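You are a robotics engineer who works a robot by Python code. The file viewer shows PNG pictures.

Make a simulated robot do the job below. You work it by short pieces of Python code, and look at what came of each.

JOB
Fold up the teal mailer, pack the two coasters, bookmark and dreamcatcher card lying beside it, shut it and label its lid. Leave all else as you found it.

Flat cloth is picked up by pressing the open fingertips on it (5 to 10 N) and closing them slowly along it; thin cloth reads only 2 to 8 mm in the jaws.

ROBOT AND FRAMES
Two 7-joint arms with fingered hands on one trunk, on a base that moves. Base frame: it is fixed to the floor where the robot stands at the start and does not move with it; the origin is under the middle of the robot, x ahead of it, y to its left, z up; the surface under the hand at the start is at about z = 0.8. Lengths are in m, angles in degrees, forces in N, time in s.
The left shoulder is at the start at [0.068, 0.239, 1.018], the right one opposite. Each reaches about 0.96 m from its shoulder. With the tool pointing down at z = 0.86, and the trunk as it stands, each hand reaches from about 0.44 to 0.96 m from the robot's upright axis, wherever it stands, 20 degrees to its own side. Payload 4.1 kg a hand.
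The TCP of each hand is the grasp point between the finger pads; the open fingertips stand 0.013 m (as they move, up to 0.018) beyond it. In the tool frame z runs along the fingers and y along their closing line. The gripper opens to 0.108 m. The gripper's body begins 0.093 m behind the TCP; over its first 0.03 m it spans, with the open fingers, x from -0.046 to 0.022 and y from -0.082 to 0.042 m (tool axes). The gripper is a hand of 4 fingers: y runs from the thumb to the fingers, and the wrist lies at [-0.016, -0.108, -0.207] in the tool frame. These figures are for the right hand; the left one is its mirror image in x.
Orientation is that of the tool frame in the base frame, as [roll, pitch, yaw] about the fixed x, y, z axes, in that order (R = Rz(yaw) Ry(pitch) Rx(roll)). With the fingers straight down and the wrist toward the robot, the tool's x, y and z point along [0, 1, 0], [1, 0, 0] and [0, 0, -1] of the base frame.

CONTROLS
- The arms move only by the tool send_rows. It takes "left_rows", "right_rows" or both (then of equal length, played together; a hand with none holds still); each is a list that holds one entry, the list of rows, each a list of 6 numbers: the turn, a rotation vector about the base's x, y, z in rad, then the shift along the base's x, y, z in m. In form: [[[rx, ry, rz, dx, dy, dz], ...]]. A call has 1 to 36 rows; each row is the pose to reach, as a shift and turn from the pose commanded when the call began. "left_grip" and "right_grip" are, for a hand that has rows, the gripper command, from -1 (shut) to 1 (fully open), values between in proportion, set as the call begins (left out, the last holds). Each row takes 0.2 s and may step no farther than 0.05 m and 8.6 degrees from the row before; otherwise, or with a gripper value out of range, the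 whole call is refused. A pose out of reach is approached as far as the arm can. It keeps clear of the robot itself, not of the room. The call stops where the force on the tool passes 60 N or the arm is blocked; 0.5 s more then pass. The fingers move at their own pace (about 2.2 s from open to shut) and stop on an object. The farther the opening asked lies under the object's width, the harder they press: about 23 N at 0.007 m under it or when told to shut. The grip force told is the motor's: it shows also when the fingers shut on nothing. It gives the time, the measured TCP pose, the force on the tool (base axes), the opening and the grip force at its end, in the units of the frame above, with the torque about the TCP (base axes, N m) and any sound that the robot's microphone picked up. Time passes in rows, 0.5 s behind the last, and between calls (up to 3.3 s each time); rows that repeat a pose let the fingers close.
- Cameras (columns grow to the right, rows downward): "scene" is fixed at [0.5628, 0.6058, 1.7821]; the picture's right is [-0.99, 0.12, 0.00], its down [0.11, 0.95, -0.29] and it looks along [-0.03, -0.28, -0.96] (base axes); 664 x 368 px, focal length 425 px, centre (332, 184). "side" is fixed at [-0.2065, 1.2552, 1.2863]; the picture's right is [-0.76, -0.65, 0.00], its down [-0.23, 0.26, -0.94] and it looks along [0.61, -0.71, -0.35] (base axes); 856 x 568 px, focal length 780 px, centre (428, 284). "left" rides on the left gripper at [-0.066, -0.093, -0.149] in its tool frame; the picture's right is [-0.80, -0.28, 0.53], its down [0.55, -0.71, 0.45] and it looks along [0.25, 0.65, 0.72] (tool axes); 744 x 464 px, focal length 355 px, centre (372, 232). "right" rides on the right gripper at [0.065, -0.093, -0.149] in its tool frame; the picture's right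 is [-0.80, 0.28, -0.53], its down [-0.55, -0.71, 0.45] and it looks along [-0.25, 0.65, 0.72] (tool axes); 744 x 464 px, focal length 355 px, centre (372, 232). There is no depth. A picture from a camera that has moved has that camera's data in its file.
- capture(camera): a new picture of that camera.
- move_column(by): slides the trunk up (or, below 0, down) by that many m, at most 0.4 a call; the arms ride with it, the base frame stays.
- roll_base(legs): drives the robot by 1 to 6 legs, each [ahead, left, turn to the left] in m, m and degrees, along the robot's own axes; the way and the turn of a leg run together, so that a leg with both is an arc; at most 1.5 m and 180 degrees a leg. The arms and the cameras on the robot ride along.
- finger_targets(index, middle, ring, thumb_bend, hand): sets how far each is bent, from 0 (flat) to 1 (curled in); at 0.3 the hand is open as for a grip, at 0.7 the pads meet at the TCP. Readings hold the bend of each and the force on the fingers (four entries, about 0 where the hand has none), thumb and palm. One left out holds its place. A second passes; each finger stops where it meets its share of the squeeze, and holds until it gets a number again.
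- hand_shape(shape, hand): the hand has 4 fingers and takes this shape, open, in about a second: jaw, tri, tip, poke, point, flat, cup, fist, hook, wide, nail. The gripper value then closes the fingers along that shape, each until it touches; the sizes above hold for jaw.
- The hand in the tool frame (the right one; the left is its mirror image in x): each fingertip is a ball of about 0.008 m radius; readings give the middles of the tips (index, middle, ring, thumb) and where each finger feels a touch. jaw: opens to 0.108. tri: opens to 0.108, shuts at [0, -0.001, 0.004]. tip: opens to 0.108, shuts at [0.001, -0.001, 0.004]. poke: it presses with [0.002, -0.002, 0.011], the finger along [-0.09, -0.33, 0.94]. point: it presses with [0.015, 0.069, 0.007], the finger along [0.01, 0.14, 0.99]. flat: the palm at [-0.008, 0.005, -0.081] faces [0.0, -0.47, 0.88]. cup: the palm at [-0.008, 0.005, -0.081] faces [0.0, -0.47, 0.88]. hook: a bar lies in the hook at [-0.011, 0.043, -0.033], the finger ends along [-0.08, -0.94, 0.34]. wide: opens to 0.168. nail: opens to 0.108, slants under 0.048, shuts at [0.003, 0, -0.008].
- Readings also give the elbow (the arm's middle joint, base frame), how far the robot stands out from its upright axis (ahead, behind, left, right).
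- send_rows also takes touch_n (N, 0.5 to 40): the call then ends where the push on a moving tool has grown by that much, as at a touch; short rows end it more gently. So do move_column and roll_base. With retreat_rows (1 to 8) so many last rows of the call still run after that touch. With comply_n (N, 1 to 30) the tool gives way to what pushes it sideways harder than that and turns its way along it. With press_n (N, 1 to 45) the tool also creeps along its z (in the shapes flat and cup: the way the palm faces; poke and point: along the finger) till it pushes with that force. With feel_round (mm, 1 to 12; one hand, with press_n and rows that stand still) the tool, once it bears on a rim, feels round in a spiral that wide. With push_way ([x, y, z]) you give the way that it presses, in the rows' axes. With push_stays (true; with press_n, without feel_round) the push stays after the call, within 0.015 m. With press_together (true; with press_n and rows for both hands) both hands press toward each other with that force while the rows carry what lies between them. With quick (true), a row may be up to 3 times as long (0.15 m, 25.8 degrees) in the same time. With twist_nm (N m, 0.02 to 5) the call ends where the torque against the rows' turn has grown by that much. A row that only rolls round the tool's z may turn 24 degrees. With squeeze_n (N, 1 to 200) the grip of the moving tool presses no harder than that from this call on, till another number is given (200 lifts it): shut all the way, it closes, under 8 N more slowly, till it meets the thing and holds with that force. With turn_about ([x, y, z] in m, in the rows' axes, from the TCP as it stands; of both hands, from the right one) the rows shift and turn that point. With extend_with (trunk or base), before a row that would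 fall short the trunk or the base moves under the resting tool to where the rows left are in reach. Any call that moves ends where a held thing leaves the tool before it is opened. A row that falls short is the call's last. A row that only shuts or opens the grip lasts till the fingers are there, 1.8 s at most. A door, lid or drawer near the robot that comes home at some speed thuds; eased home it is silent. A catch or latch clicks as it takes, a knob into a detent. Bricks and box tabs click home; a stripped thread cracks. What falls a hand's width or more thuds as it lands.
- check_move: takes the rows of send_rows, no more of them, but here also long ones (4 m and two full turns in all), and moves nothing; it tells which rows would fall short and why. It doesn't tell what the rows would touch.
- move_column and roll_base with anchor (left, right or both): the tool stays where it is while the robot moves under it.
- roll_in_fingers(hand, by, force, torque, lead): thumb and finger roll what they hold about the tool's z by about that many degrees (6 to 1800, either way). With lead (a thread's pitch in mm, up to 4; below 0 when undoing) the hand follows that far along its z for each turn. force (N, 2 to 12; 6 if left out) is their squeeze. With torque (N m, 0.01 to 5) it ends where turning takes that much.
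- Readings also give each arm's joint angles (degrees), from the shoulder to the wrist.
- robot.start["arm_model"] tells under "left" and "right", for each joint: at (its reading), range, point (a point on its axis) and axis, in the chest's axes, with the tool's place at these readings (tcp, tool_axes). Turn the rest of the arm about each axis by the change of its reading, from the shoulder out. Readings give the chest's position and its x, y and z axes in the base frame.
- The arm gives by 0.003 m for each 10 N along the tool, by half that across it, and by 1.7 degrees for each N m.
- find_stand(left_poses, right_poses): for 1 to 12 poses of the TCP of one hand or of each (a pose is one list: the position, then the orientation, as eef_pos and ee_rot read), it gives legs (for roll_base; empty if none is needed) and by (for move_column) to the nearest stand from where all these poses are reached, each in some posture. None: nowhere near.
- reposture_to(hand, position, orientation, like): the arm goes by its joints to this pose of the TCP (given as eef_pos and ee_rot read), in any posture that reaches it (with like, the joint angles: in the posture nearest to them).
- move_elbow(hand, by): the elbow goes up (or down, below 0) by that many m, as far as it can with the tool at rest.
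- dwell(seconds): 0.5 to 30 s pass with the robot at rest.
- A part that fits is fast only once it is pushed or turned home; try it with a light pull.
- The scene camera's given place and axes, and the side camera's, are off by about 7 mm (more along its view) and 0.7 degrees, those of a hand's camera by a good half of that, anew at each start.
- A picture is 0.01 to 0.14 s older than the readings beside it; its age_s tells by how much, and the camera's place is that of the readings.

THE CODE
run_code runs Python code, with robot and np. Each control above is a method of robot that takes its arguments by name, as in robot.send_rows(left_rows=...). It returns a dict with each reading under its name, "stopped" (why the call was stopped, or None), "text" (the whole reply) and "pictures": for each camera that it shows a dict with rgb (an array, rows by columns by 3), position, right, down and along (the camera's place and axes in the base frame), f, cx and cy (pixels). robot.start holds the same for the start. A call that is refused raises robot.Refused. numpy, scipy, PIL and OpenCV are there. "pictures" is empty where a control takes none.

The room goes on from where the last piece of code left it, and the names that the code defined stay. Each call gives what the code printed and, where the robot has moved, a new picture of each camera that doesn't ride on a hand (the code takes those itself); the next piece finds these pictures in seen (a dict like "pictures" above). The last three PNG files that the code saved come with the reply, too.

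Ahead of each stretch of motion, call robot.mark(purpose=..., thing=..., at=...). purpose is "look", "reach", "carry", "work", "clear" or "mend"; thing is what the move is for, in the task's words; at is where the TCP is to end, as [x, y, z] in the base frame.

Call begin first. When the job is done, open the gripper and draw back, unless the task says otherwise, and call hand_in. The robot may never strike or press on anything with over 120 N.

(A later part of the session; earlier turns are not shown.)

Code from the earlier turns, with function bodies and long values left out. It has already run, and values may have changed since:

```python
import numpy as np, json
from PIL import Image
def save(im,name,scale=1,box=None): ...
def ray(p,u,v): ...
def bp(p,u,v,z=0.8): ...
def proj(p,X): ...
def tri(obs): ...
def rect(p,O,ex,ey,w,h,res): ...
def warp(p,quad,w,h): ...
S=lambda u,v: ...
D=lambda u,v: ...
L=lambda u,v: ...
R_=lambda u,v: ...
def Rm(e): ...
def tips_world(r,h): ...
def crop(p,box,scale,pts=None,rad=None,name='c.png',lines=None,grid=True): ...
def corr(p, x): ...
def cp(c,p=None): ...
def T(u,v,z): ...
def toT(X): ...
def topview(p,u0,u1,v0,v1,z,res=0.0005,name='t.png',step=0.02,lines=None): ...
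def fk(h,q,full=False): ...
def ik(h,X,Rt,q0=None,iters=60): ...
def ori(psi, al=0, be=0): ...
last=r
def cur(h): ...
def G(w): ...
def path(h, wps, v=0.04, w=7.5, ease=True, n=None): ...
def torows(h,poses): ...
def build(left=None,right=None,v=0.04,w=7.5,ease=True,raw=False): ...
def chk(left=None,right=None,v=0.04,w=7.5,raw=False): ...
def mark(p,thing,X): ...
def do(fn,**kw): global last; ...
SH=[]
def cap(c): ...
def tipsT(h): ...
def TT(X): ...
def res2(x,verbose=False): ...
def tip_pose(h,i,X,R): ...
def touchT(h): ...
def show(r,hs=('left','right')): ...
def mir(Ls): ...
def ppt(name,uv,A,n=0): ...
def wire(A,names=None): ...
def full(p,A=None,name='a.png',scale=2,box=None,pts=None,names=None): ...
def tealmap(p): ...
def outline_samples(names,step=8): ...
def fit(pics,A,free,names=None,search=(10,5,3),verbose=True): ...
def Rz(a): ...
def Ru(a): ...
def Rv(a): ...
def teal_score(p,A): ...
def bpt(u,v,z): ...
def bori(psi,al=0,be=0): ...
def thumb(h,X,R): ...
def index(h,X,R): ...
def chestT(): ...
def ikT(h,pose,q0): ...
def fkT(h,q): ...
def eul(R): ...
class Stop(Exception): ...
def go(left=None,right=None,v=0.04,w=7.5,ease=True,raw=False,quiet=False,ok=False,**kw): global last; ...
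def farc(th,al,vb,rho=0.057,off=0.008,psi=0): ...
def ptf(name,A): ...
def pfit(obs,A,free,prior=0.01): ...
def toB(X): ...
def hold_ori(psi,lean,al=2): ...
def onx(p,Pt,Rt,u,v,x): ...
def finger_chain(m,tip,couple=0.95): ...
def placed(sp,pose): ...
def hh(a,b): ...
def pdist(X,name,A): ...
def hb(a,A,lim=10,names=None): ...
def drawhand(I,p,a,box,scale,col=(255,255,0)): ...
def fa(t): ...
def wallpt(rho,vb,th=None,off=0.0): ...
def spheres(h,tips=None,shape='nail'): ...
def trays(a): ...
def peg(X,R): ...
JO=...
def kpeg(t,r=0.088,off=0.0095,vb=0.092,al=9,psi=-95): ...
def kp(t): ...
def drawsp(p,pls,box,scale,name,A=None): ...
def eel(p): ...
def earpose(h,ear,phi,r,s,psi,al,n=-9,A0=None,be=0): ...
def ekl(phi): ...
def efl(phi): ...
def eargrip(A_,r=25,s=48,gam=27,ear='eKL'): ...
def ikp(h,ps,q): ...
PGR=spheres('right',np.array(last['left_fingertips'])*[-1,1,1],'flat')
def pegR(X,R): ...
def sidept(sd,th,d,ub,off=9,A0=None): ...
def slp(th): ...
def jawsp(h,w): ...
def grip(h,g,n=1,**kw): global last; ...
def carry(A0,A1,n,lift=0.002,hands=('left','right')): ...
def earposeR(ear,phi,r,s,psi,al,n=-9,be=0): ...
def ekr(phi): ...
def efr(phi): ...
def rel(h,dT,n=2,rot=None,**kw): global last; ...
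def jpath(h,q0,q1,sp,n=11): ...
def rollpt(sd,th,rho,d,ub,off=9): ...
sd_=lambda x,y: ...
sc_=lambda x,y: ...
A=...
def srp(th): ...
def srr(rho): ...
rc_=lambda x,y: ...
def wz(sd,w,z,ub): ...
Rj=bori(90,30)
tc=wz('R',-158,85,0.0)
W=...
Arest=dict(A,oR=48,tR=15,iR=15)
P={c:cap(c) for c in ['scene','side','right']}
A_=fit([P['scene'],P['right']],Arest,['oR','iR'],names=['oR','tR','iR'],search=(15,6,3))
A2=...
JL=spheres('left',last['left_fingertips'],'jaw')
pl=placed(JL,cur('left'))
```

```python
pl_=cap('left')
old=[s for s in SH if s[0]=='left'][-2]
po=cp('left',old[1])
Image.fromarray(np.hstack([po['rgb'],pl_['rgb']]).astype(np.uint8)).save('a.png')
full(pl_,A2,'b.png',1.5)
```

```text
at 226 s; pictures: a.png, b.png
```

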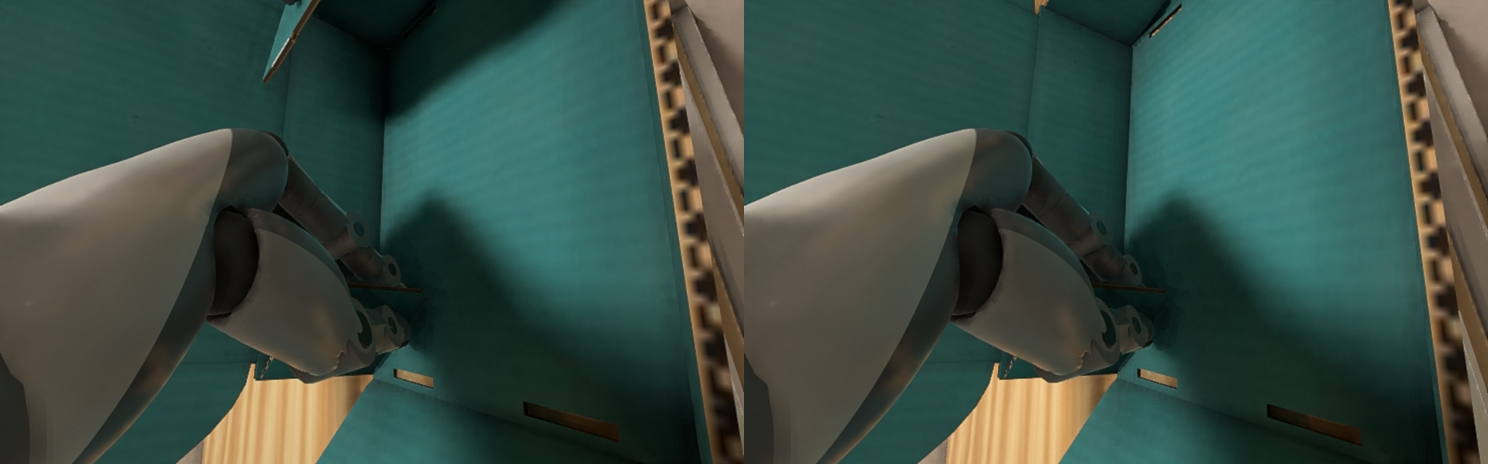

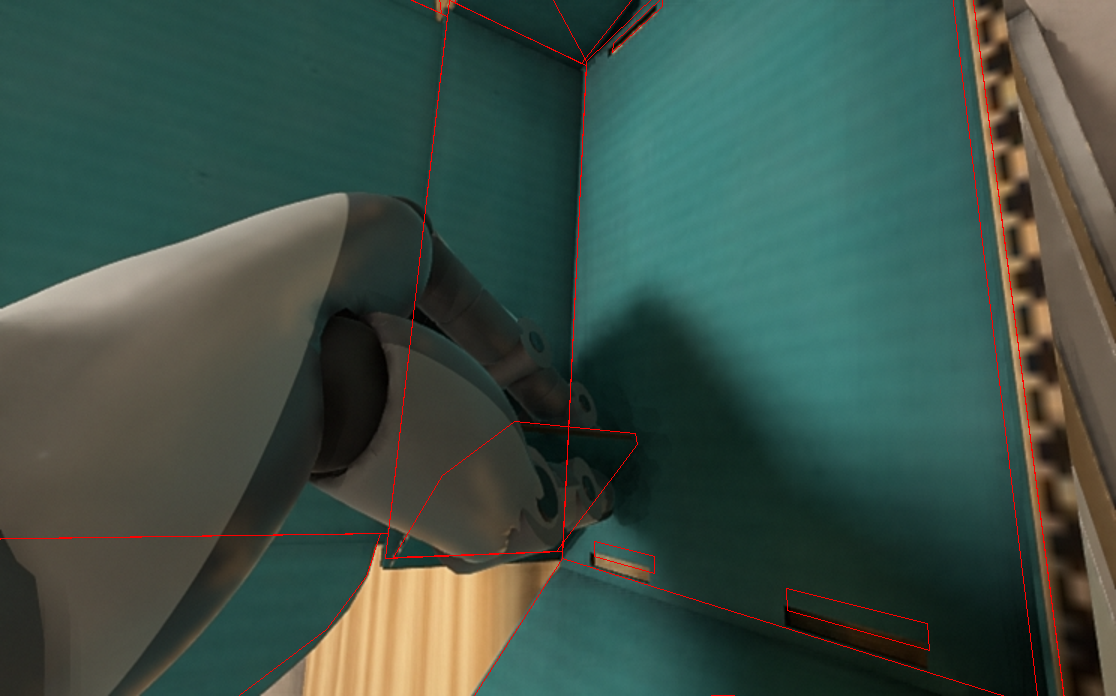

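```python
A.update(u=-0.1205,v=0.0372,a=-8.0,F=74)
J48=jawsp('right',0.048);RG=np.array([-0.027,0.031,0.001]);MD=np.array([-0.010,0.032,0.005])
def ring(X,R): return (np.asarray(X)-R@RG,R)
Rf=bori(74,22)
W=[ring(wz('R',-92,98,-0.06),bori(82,26)),ring(wz('R',-62,72,-0.112),Rf),ring(wz('R',12,53,-0.113),Rf),ring(wz('R',20,51,-0.100),Rf)]
for w_ in W: print(hb(placed(J48,w_),A,lim=20),ikp('right',w_,last['right_joint angles']))
pushF=ring(wz('R',20,51,-0.0835),Rf);print(hb(placed(J48,pushF),dict(A,F=89),lim=20))
mark('work','teal mailer: hold down',cur('left')[0])
do('send_rows',left_rows=[[[0]*6]*4],press_n=20,push_way=[0,0,-1],push_stays=True)
mark('reach','teal mailer: front wall',W[-1][0])
go(right=W,v=0.028,right_grip=G(0.048))
P={c:cap(c) for c in ['scene','side','right']}
A_=fit([P['scene'],P['side'],P['right']],dict(A,K=91),['u','v','a','F'],names=['F','oL','tL','iL','eFL','oR','tR','iR'],search=(4,3))
full(P['right'],A_,'c.png',1.5)
full(P['scene'],A_,'a.png',4,(320,110,520,350))
print(last['right_fingertips'],(np.array([toB(x) for x in tipsT('right')])*1000).round())
```

```text
{} (array([ 17.,  66., -38., 126.,  96., -32., -42.]), 0.0, 18)
{} (array([ 17.,  66., -60., 134.,  36., -21.,   9.]), 0.0, 10)
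{'F': (8, 'r2'), 'eFR': (13, 'r3')} (array([ 17.,  51., -59., 131.,  31., -32.,  10.]), 0.0, 13)
{'F': (-4, 'r2'), 'eFR': (12, 'r3')} (array([ 18.,  49., -58., 129.,  33., -33.,   8.]), 0.0, 15)
{'F': (-4, 'r2'), 'eFR': (11, 'r3'), 'iR': (18, 'palm')}
t 227.6 stopped: None
  left T [-69.3 103.9 819.5] rot [180.0, -26.9, 44.8] F [-4.3  1.8 17.4] w 0.0 ff [23.5, 2.7, 6.7, 0.0, 23.9, 0.0] q [48.0, 45.0, -77.9, 104.5, 17.0, -44.8, 22.7]
     touch T [[-75.5, 101.5, 809.0], [-64.9, 112.3, 822.1], [-38.2, 81.3, 866.9], [-71.6, 110.8, 817.2]]
  right T [-156.7 -233.6  884.1] rot [151.6, 0.3, -170.5] F [ 0.5 -0.   0.3] w 0.1045 ff [0.0, 0.0, 0.0, 0.0, 0.0, 0.1] q [30.2, 62.3, -38.4, 98.7, 128.2, -51.9, -74.3]
  >> left_still pressing with: 20
t 231.1 stopped: None
  left T [-69.1 103.6 819.4] rot [179.9, -26.8, 44.8] F [-3.8  3.4 19.9] w 0.0 ff [26.3, 2.2, 6.9, 0.1, 24.0, 0.0] q [47.9, 44.8, -77.9, 104.1, 17.0, -44.5, 22.7]
     touch T [[-74.7, 101.5, 809.4], [-64.1, 112.3, 822.9], [-38.0, 82.1, 867.7], [-71.0, 110.4, 816.4]]
  right T [-268.6  -56.4  841.1] rot [157.9, -0.2, 173.0] F [ 0.6  0.1 -0.4] w 0.0479 ff [0.1, 0.1, 0.1, 0.1, 0.1, 0.0] q [15.0, 46.8, -52.8, 129.1, 38.1, -36.0, 1.2]
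  >> left_still pressing with: 20
fit n [110, 83, 120] rms 1.68 {'u': np.float64(-116.3), 'v': np.float64(37.7), 'a': np.float64(-6.1), 'F': np.float64(69.7)}
[[0.0089, 0.0317, 0.0042], [-0.0089, 0.0312, 0.0037], [-0.028, 0.0319, -0.001], [-0.003, -0.0317, 0.003]] [[-134.  -81.  849.]
 [-117.  -87.  849.]
 [ -99.  -93.  854.]
 [-138. -141.  826.]]
at 231 s; pictures: scene, side, c.png, a.png
```

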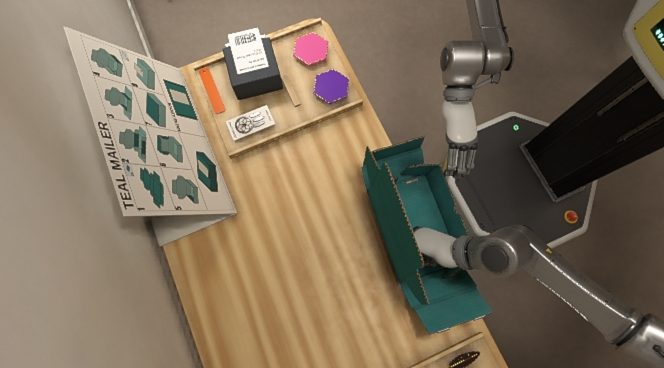

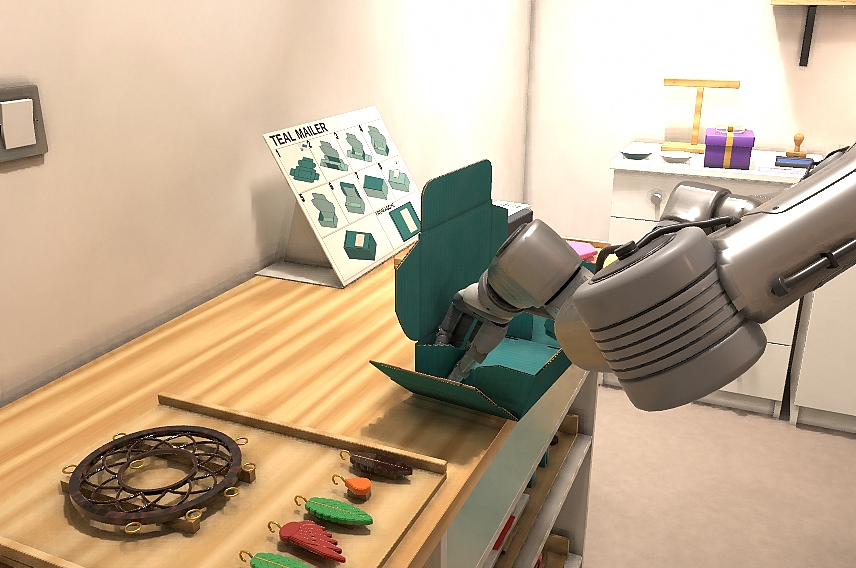

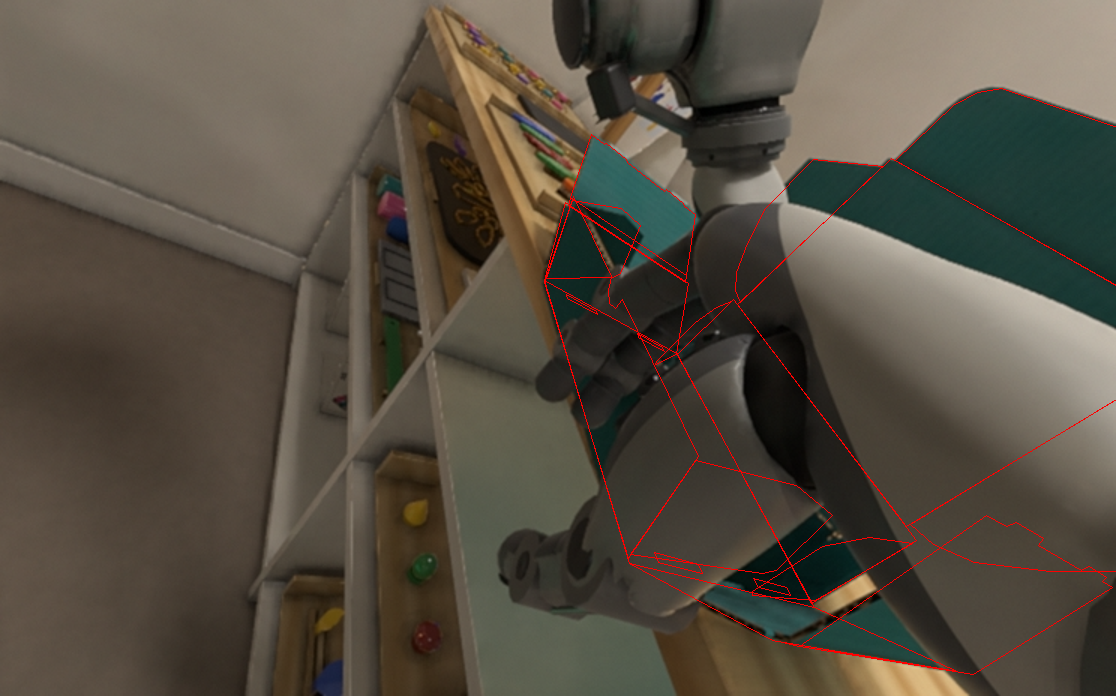

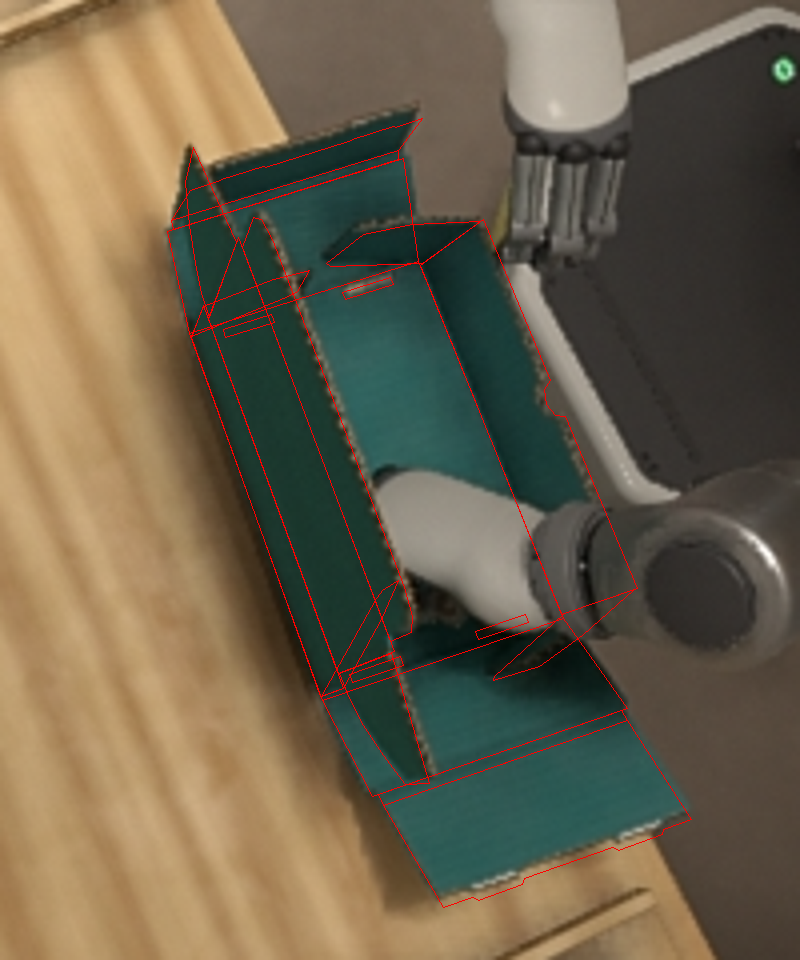

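```python
A.update(u=-0.1168,v=0.0355,a=-6.2,F=72.5,K=91)
mark('work','teal mailer: front wall',cur('right')[0]+[0.025,0,0])
rel('right',Rz(A['a'])@np.array([0.027,0,0.001]),5,touch_n=5)
P={c:cap(c) for c in ['scene','side','right']}
A_=fit([P['scene'],P['side']],dict(A,F=88,eFL=80,eFR=84),['u','v','a','F'],names=['F','oL','tL','iL','oR','tR','iR'],search=(6,3))
full(P['side'],A_,'b.png',3,(330,130,630,440))
full(P['scene'],A_,'a.png',4,(320,110,520,350))
```

```text
t 232.7 stopped: None
  left T [-68.9 103.5 819.4] rot [179.9, -26.7, 44.8] F [-2.   2.5 20.7] w 0.0 ff [26.7, 2.1, 5.5, 0.1, 23.6, 0.1] q [48.0, 44.7, -77.9, 104.0, 17.1, -44.5, 22.7]
     touch T [[-74.4, 101.0, 809.3], [-63.9, 112.1, 822.0], [-37.2, 81.7, 867.6], [-72.2, 110.9, 816.9]]
  right T [-243.9  -58.   841.8] rot [157.7, 0.0, 173.0] F [-3.2 -0.2  0.8] w 0.0479 ff [0.0, 0.0, 3.0, 0.0, 0.0, 0.0] q [18.6, 47.2, -53.2, 125.8, 42.2, -34.1, -0.2]
     touch T [None, None, [-196.8, -37.6, 871.1], None]
  >> left_still pressing with: 20
fit n [114, 71] rms 1.23 {'u': np.float64(-115.7), 'v': np.float64(33.8), 'a': np.float64(-6.0), 'F': np.float64(92.8)}
at 233 s; pictures: scene, side, b.png, a.png
```

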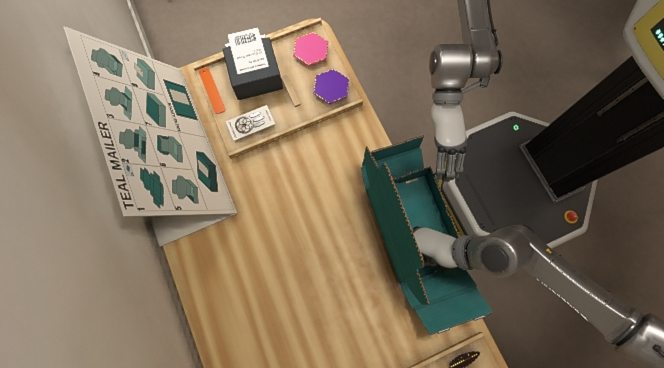

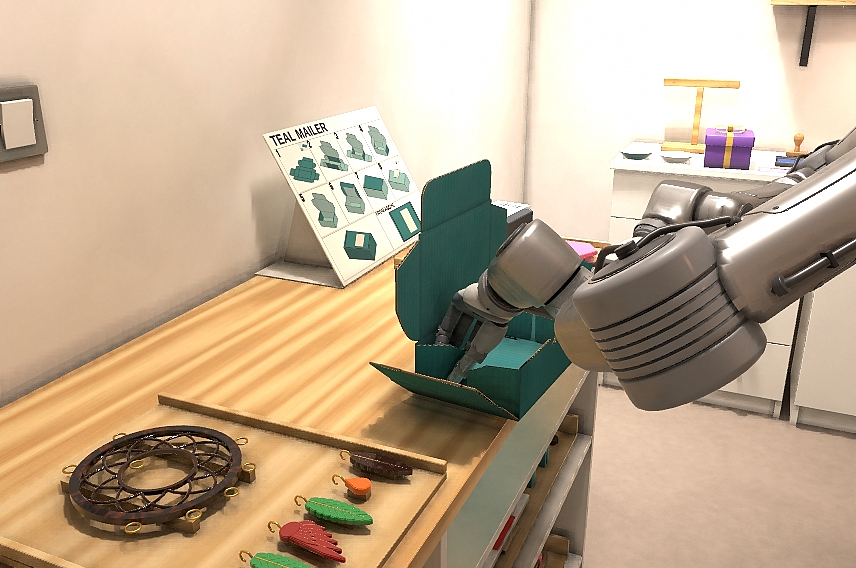

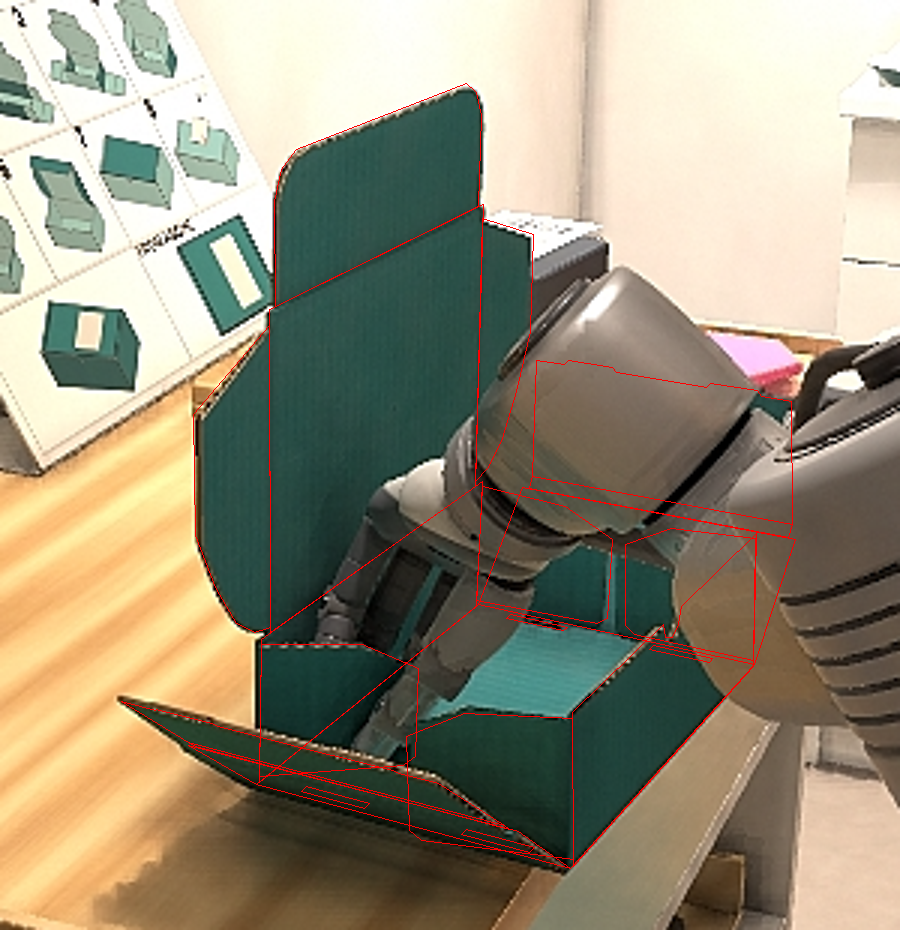

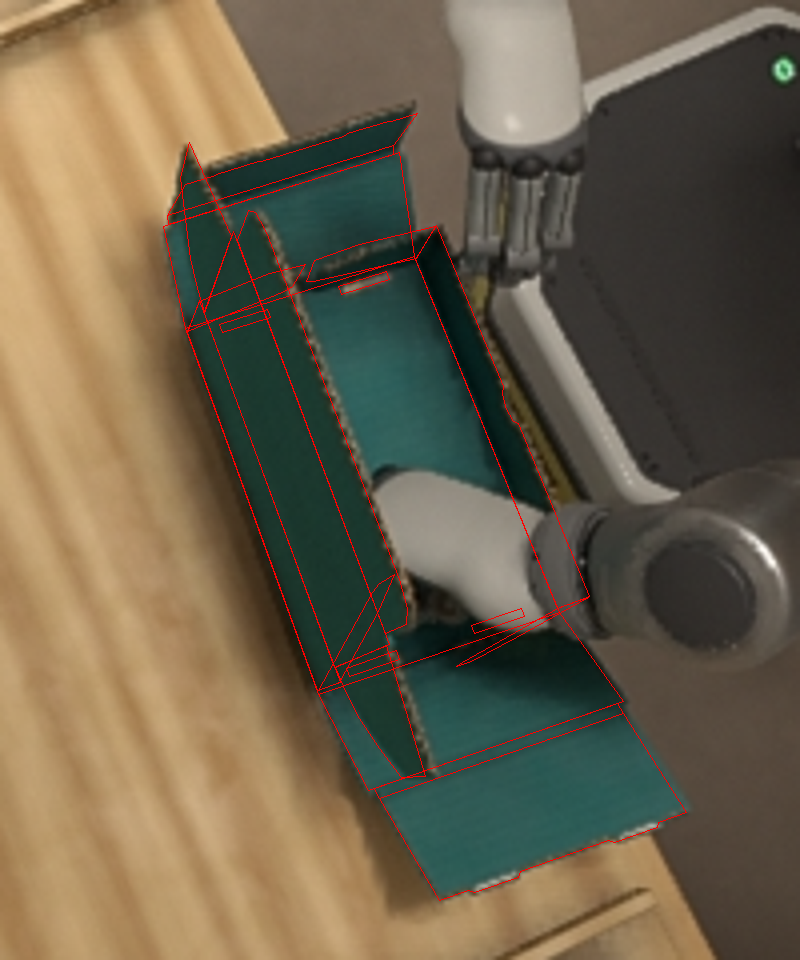

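```python
A.update(u=-0.116,v=0.0345,a=-6.1,F=79,oR=43,tR=15,iR=31)
def mid(X,R): return (np.asarray(X)-R@MD,R)
W=[ring(wz('R',12,56,-0.104),Rf),ring(wz('R',-55,76,-0.104),bori(78,24)),ring(wz('R',-88,98,-0.055),bori(86,28)),mid(wz('R',-80,104,0.004),bori(90,30))]
for w_ in W: print(hb(placed(J48,w_),A,lim=20),trays(placed(J48,w_)))
a=build(None,W,0.028,7.5,True,False);n=len(a['right_rows'][0])
a['left_rows']=[[[0,0,0,0,0,float(0.0135*np.clip((i-(n-5))/4,0,1))] for i in range(n)]]
mark('reach','teal mailer: right inner wall',W[-1][0])
do('send_rows',**a)
P={c:cap(c) for c in ['scene','side','right','left']}
A_=fit([P['scene'],P['side'],P['right']],dict(A,K=87),['u','v','a','F','oR','iR'],names=['F','oL','tL','iL','eFL','oR','tR','iR'],search=(6,4,3))
A_=fit([P['scene'],P['side']],A_,['K'],names=['lid','tuck','dL'],search=(6,4,3))
full(P['right'],A_,'c.png',1.5)
full(P['left'],A_,'b.png',1.5)
full(P['scene'],A_,'a.png',4,(320,110,520,350))
```

```text
{'F': (6, 'r2'), 'eFR': (10, 'r3')} {}
{} {}
{'iR': (17, 'm2')} {}
{'iR': (13, 'm2')} {}
t 236.3 stopped: None
  left T [-69.3 104.4 823. ] rot [-179.4, -26.0, 44.5] F [ 0.4 -0.   0.3] w 0.0 ff [13.1, 3.2, 3.7, 0.0, 20.1, 0.1] q [48.5, 45.1, -78.1, 104.9, 18.4, -45.3, 22.5]
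     touch T [[-75.2, 105.1, 816.8], [-64.5, 112.0, 826.4], [-51.1, 119.7, 835.3], [-71.6, 110.2, 820.6]]
  right T [-141.2 -186.4  892.6] rot [150.3, -0.2, -169.4] F [-0.7 -0.3  0.6] w 0.0479 ff [0.0, 0.0, 0.0, 0.0, 0.0, 0.1] q [34.3, 58.7, -42.0, 98.8, 126.7, -49.3, -71.5]
fit n [115, 74, 80] rms 1.29 {'u': np.float64(-116.7), 'v': np.float64(31.8), 'a': np.float64(-5.9), 'F': np.float64(80.0), 'oR': np.float64(40.1), 'iR': np.float64(40.1)}
fit n [97, 33] rms 2.49 {'K': np.float64(86.1)}
at 236 s; pictures: scene, side, c.png, b.png, a.png
```

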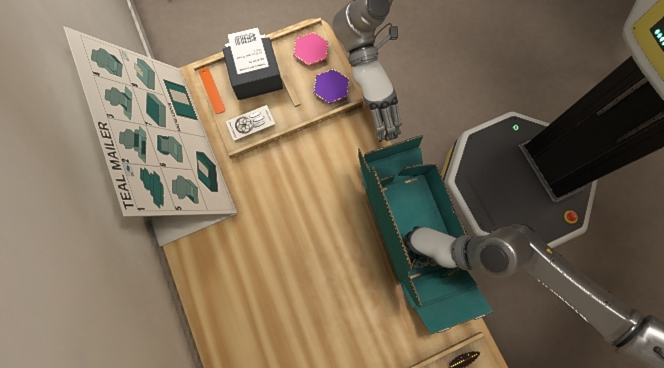

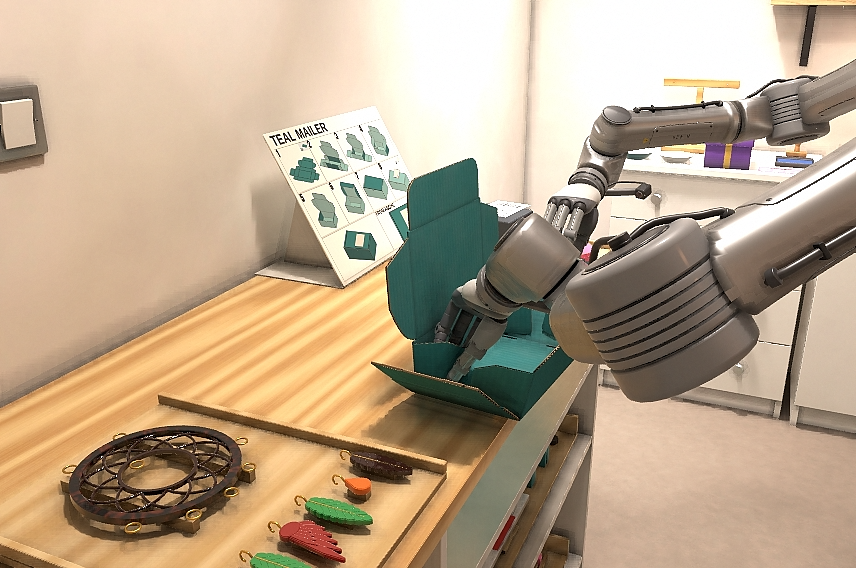

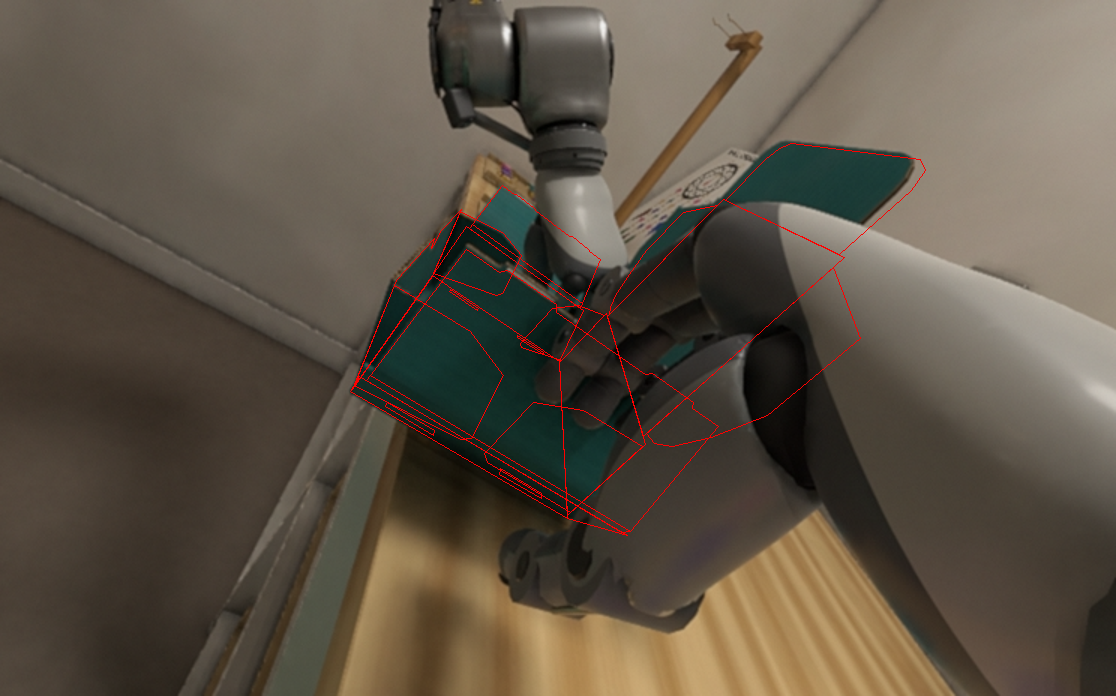

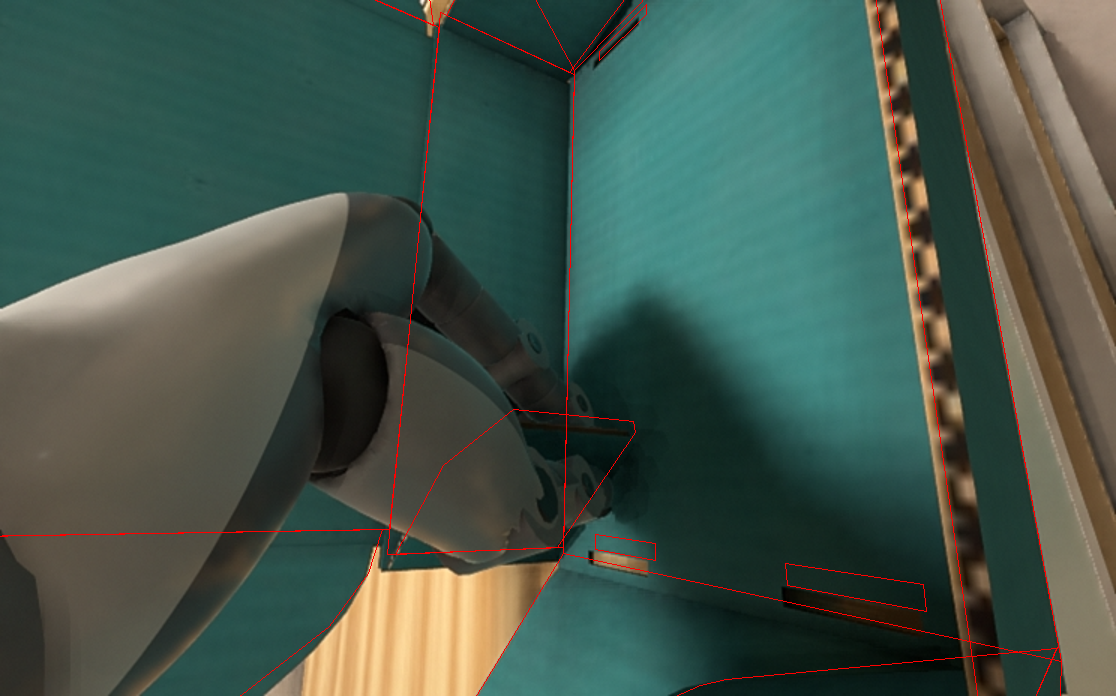

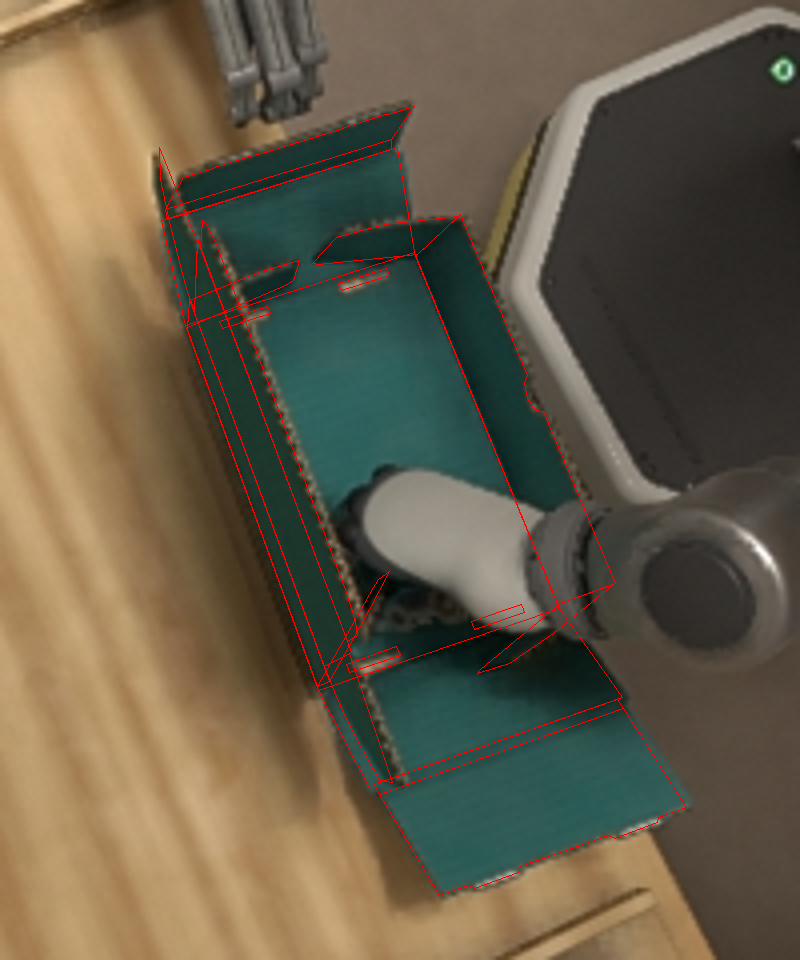

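```python
A.update(A_);A.update(v=0.0328)
def jroll(th,rho,d,al,ub=0.0):
    X,A_=rollpt('R',th,rho,d,ub*1000,9.5);return mid(X,bori(90,al)),A_
S=[(44,55,47,30),(60,62,47,30),(76,72,46,30),(89,82,45,28)]
for s in S:
    ps,A_=jroll(*s,0.004);print(hb(placed(J48,ps),A_,lim=15),(toB(ps[0]+ps[1]@MD)*1000).round(),ikp('right',ps,last['right_joint angles']))
W=[jroll(*s,0.004)[0] for s in S]
mark('work','teal mailer: right inner wall',W[-1][0])
go(right=W,v=0.015)
P={c:cap(c) for c in ['scene','side','right','left']}
A_=jroll(*S[-1])[1]
full(P['right'],A_,'c.png',2.5,(150,100,550,400))
full(P['left'],A_,'b.png',1.5)
full(P['scene'],A_,'a.png',4,(320,110,520,350))
print((np.array([toB(x) for x in tipsT('right')])*1000).round())
```

```text
{'iR': (1, 'm2')} [   4. -167.  904.] (array([ 23.,  42., -20., 101., 104., -65., -59.]), 0.0, 43)
{'iR': (1, 'i3')} [   4. -131.  914.] (array([ 26.,  41., -24., 103., 101., -61., -55.]), 0.0, 41)
{'oR': (13, 't3'), 'tR': (13, 't3'), 'iR': (1, 'i3')} [  4. -93. 908.] (array([ 29.,  39., -29., 103.,  99., -57., -53.]), 0.0, 41)
{'eKR': (8, 't3'), 'eFR': (4, 't3'), 'oR': (1, 't3'), 'tR': (3, 't3'), 'iR': (1, 'i3')} [  4. -67. 893.] (array([ 32.,  39., -36., 102.,  96., -52., -50.]), 0.0, 42)
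t 239.1 stopped: None
  left T [-69.3 104.6 822.7] rot [-179.5, -26.0, 44.5] F [0.4 0.7 0.1] w 0.0 ff [12.3, 3.4, 3.8, 0.1, 19.9, 0.1] q [48.6, 45.2, -78.1, 105.1, 18.5, -45.4, 22.5]
     touch T [[-75.0, 103.7, 815.7], [-63.8, 112.5, 825.5], [-49.5, 120.4, 835.0], [-71.5, 110.7, 819.9]]
  right T [-134.5  -65.7  880.3] rot [151.9, 0.3, -169.0] F [ 0.2 -1.   1.3] w 0.0481 ff [0.1, 1.6, 0.0, 0.1, 0.1, 0.0] q [44.4, 50.5, -56.3, 102.6, 113.7, -35.4, -57.1]
     touch T [None, [-122.3, -34.5, 883.0], None, None]
[[ -17.  -70.  891.]
 [   1.  -71.  892.]
 [  19.  -71.  896.]
 [  -4. -126.  863.]]
at 239 s; pictures: scene, side, c.png, b.png, a.png
```

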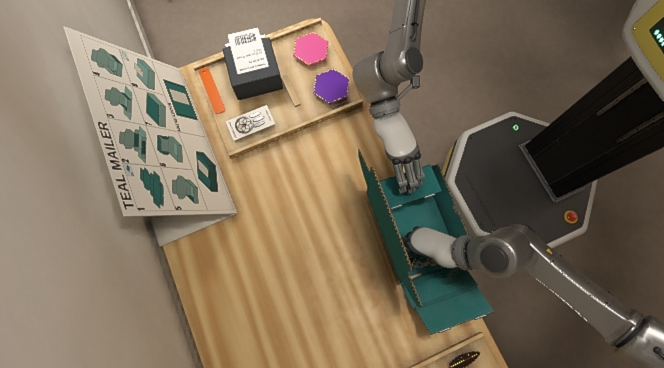

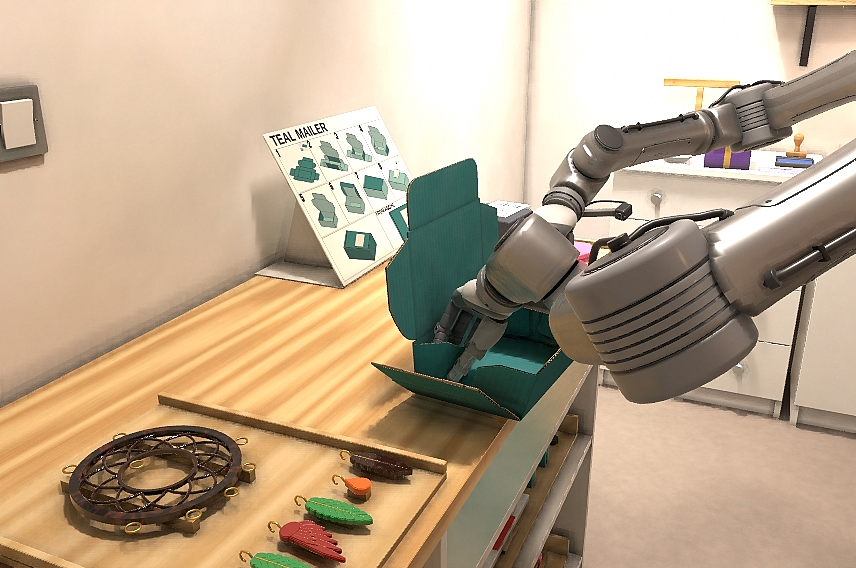

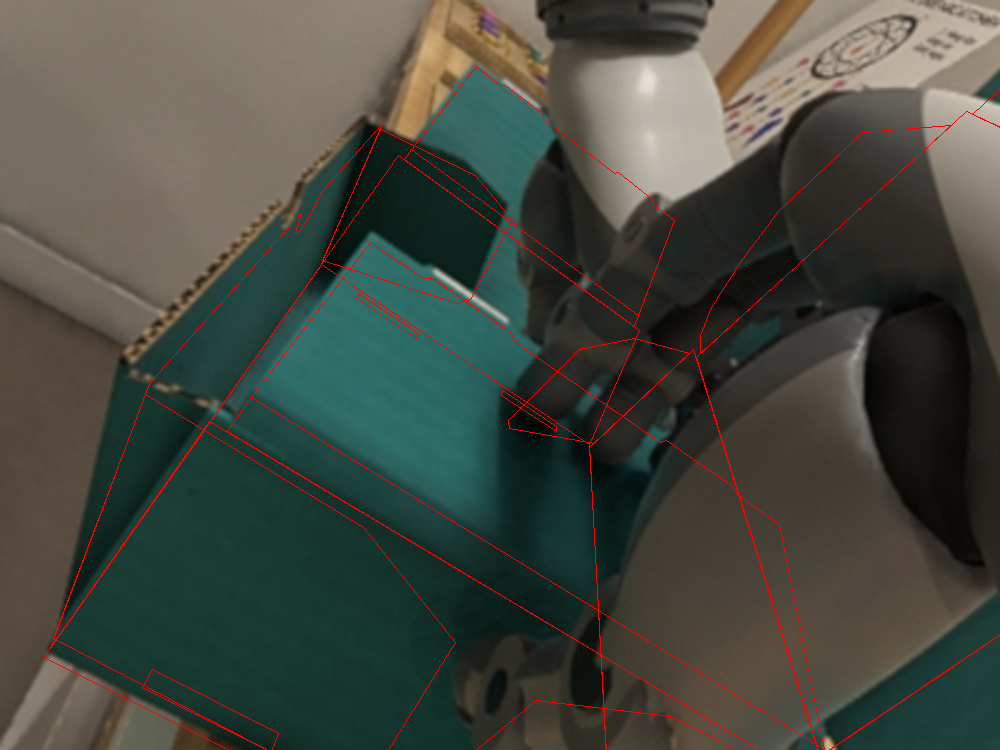

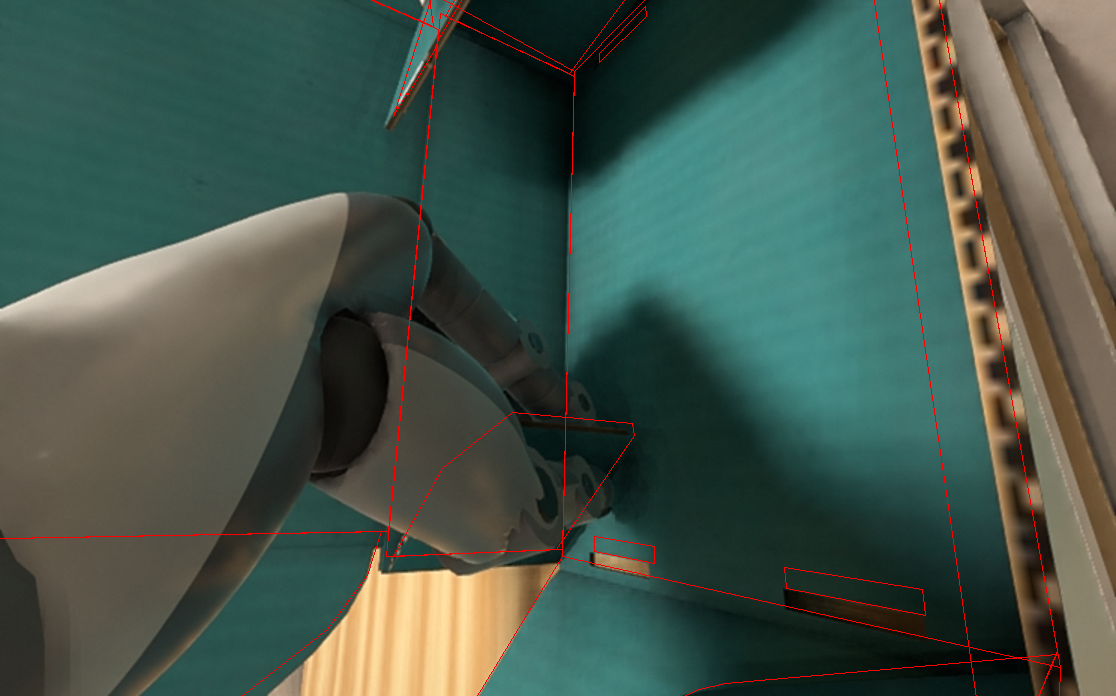

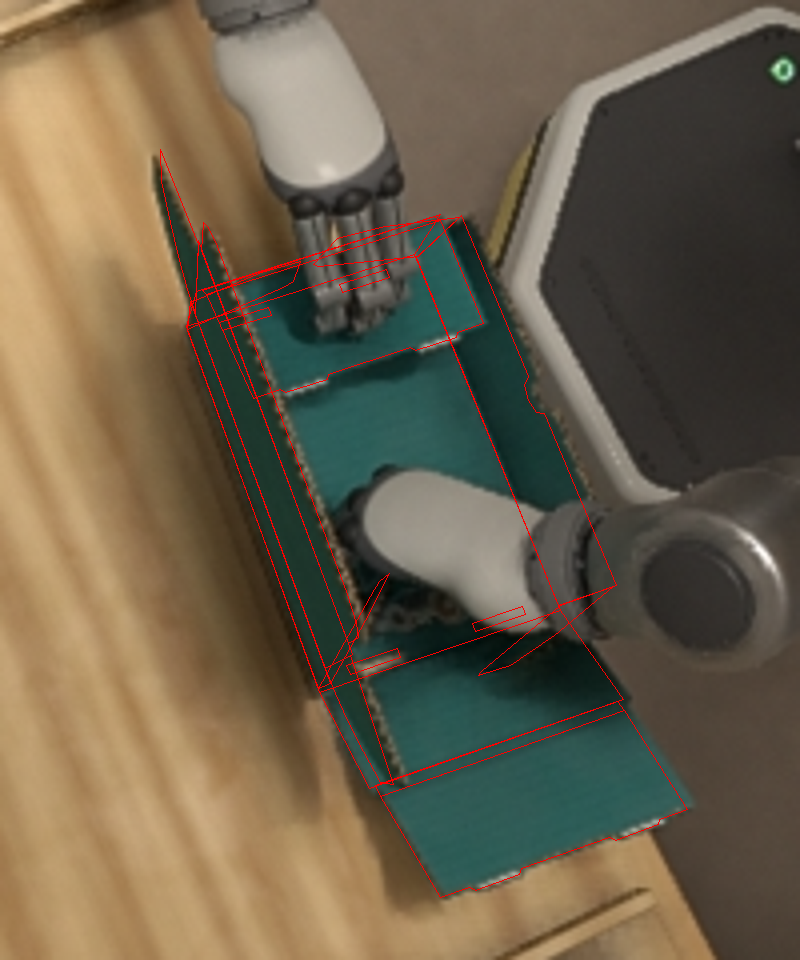

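```python
W=[mid(wz('R',50.5,81,0.004),bori(90,23)),mid(wz('R',52,67,0.004),bori(90,19)),mid(wz('R',53,53,0.004),bori(90,15))]
go(right=W,v=0.008,w=3,touch_n=10,ok=True)
P={c:cap(c) for c in ['scene','side','right','left']}
A_=rollpt('R',91,120,45,0)[1]
full(P['right'],None,'c.png',2.5,(150,100,550,400))
full(P['left'],A_,'b.png',1.5)
full(P['scene'],A_,'a.png',4,(320,110,520,350))
print((np.array([toB(x) for x in tipsT('right')])*1000).round())
```

```text
t 241.0 stopped: stopped in row 6 (right hand): the force on the tool changed by as much as was asked; the commanded pose now lies on the row's line, as far along as the tool got
  left T [-69.6 104.9 822.6] rot [-179.6, -26.0, 44.6] F [ 0.2 -0.4  0. ] w 0.0 ff [13.4, 3.4, 5.0, 0.1, 21.2, 0.0] q [48.6, 45.2, -78.0, 105.1, 18.4, -45.4, 22.6]
     touch T [[-76.5, 104.0, 815.3], [-63.5, 112.4, 826.7], [-50.5, 120.1, 835.9], [-72.1, 111.9, 820.4]]
  right T [-130.8  -57.9  868.8] rot [160.8, -0.2, -169.3] F [-0.9 -0.7  2.1] w 0.0484 ff [0.0, 2.5, 0.1, 0.0, 0.0, 0.0] q [51.1, 50.1, -65.8, 104.1, 101.6, -33.2, -42.6]
     touch T [None, [-117.8, -25.1, 866.4], None, None]
[[ -14.  -60.  875.]
 [   4.  -60.  875.]
 [  22.  -61.  879.]
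 [  -2. -121.  856.]]
at 241 s; pictures: scene, side, c.png, b.png, a.png
```

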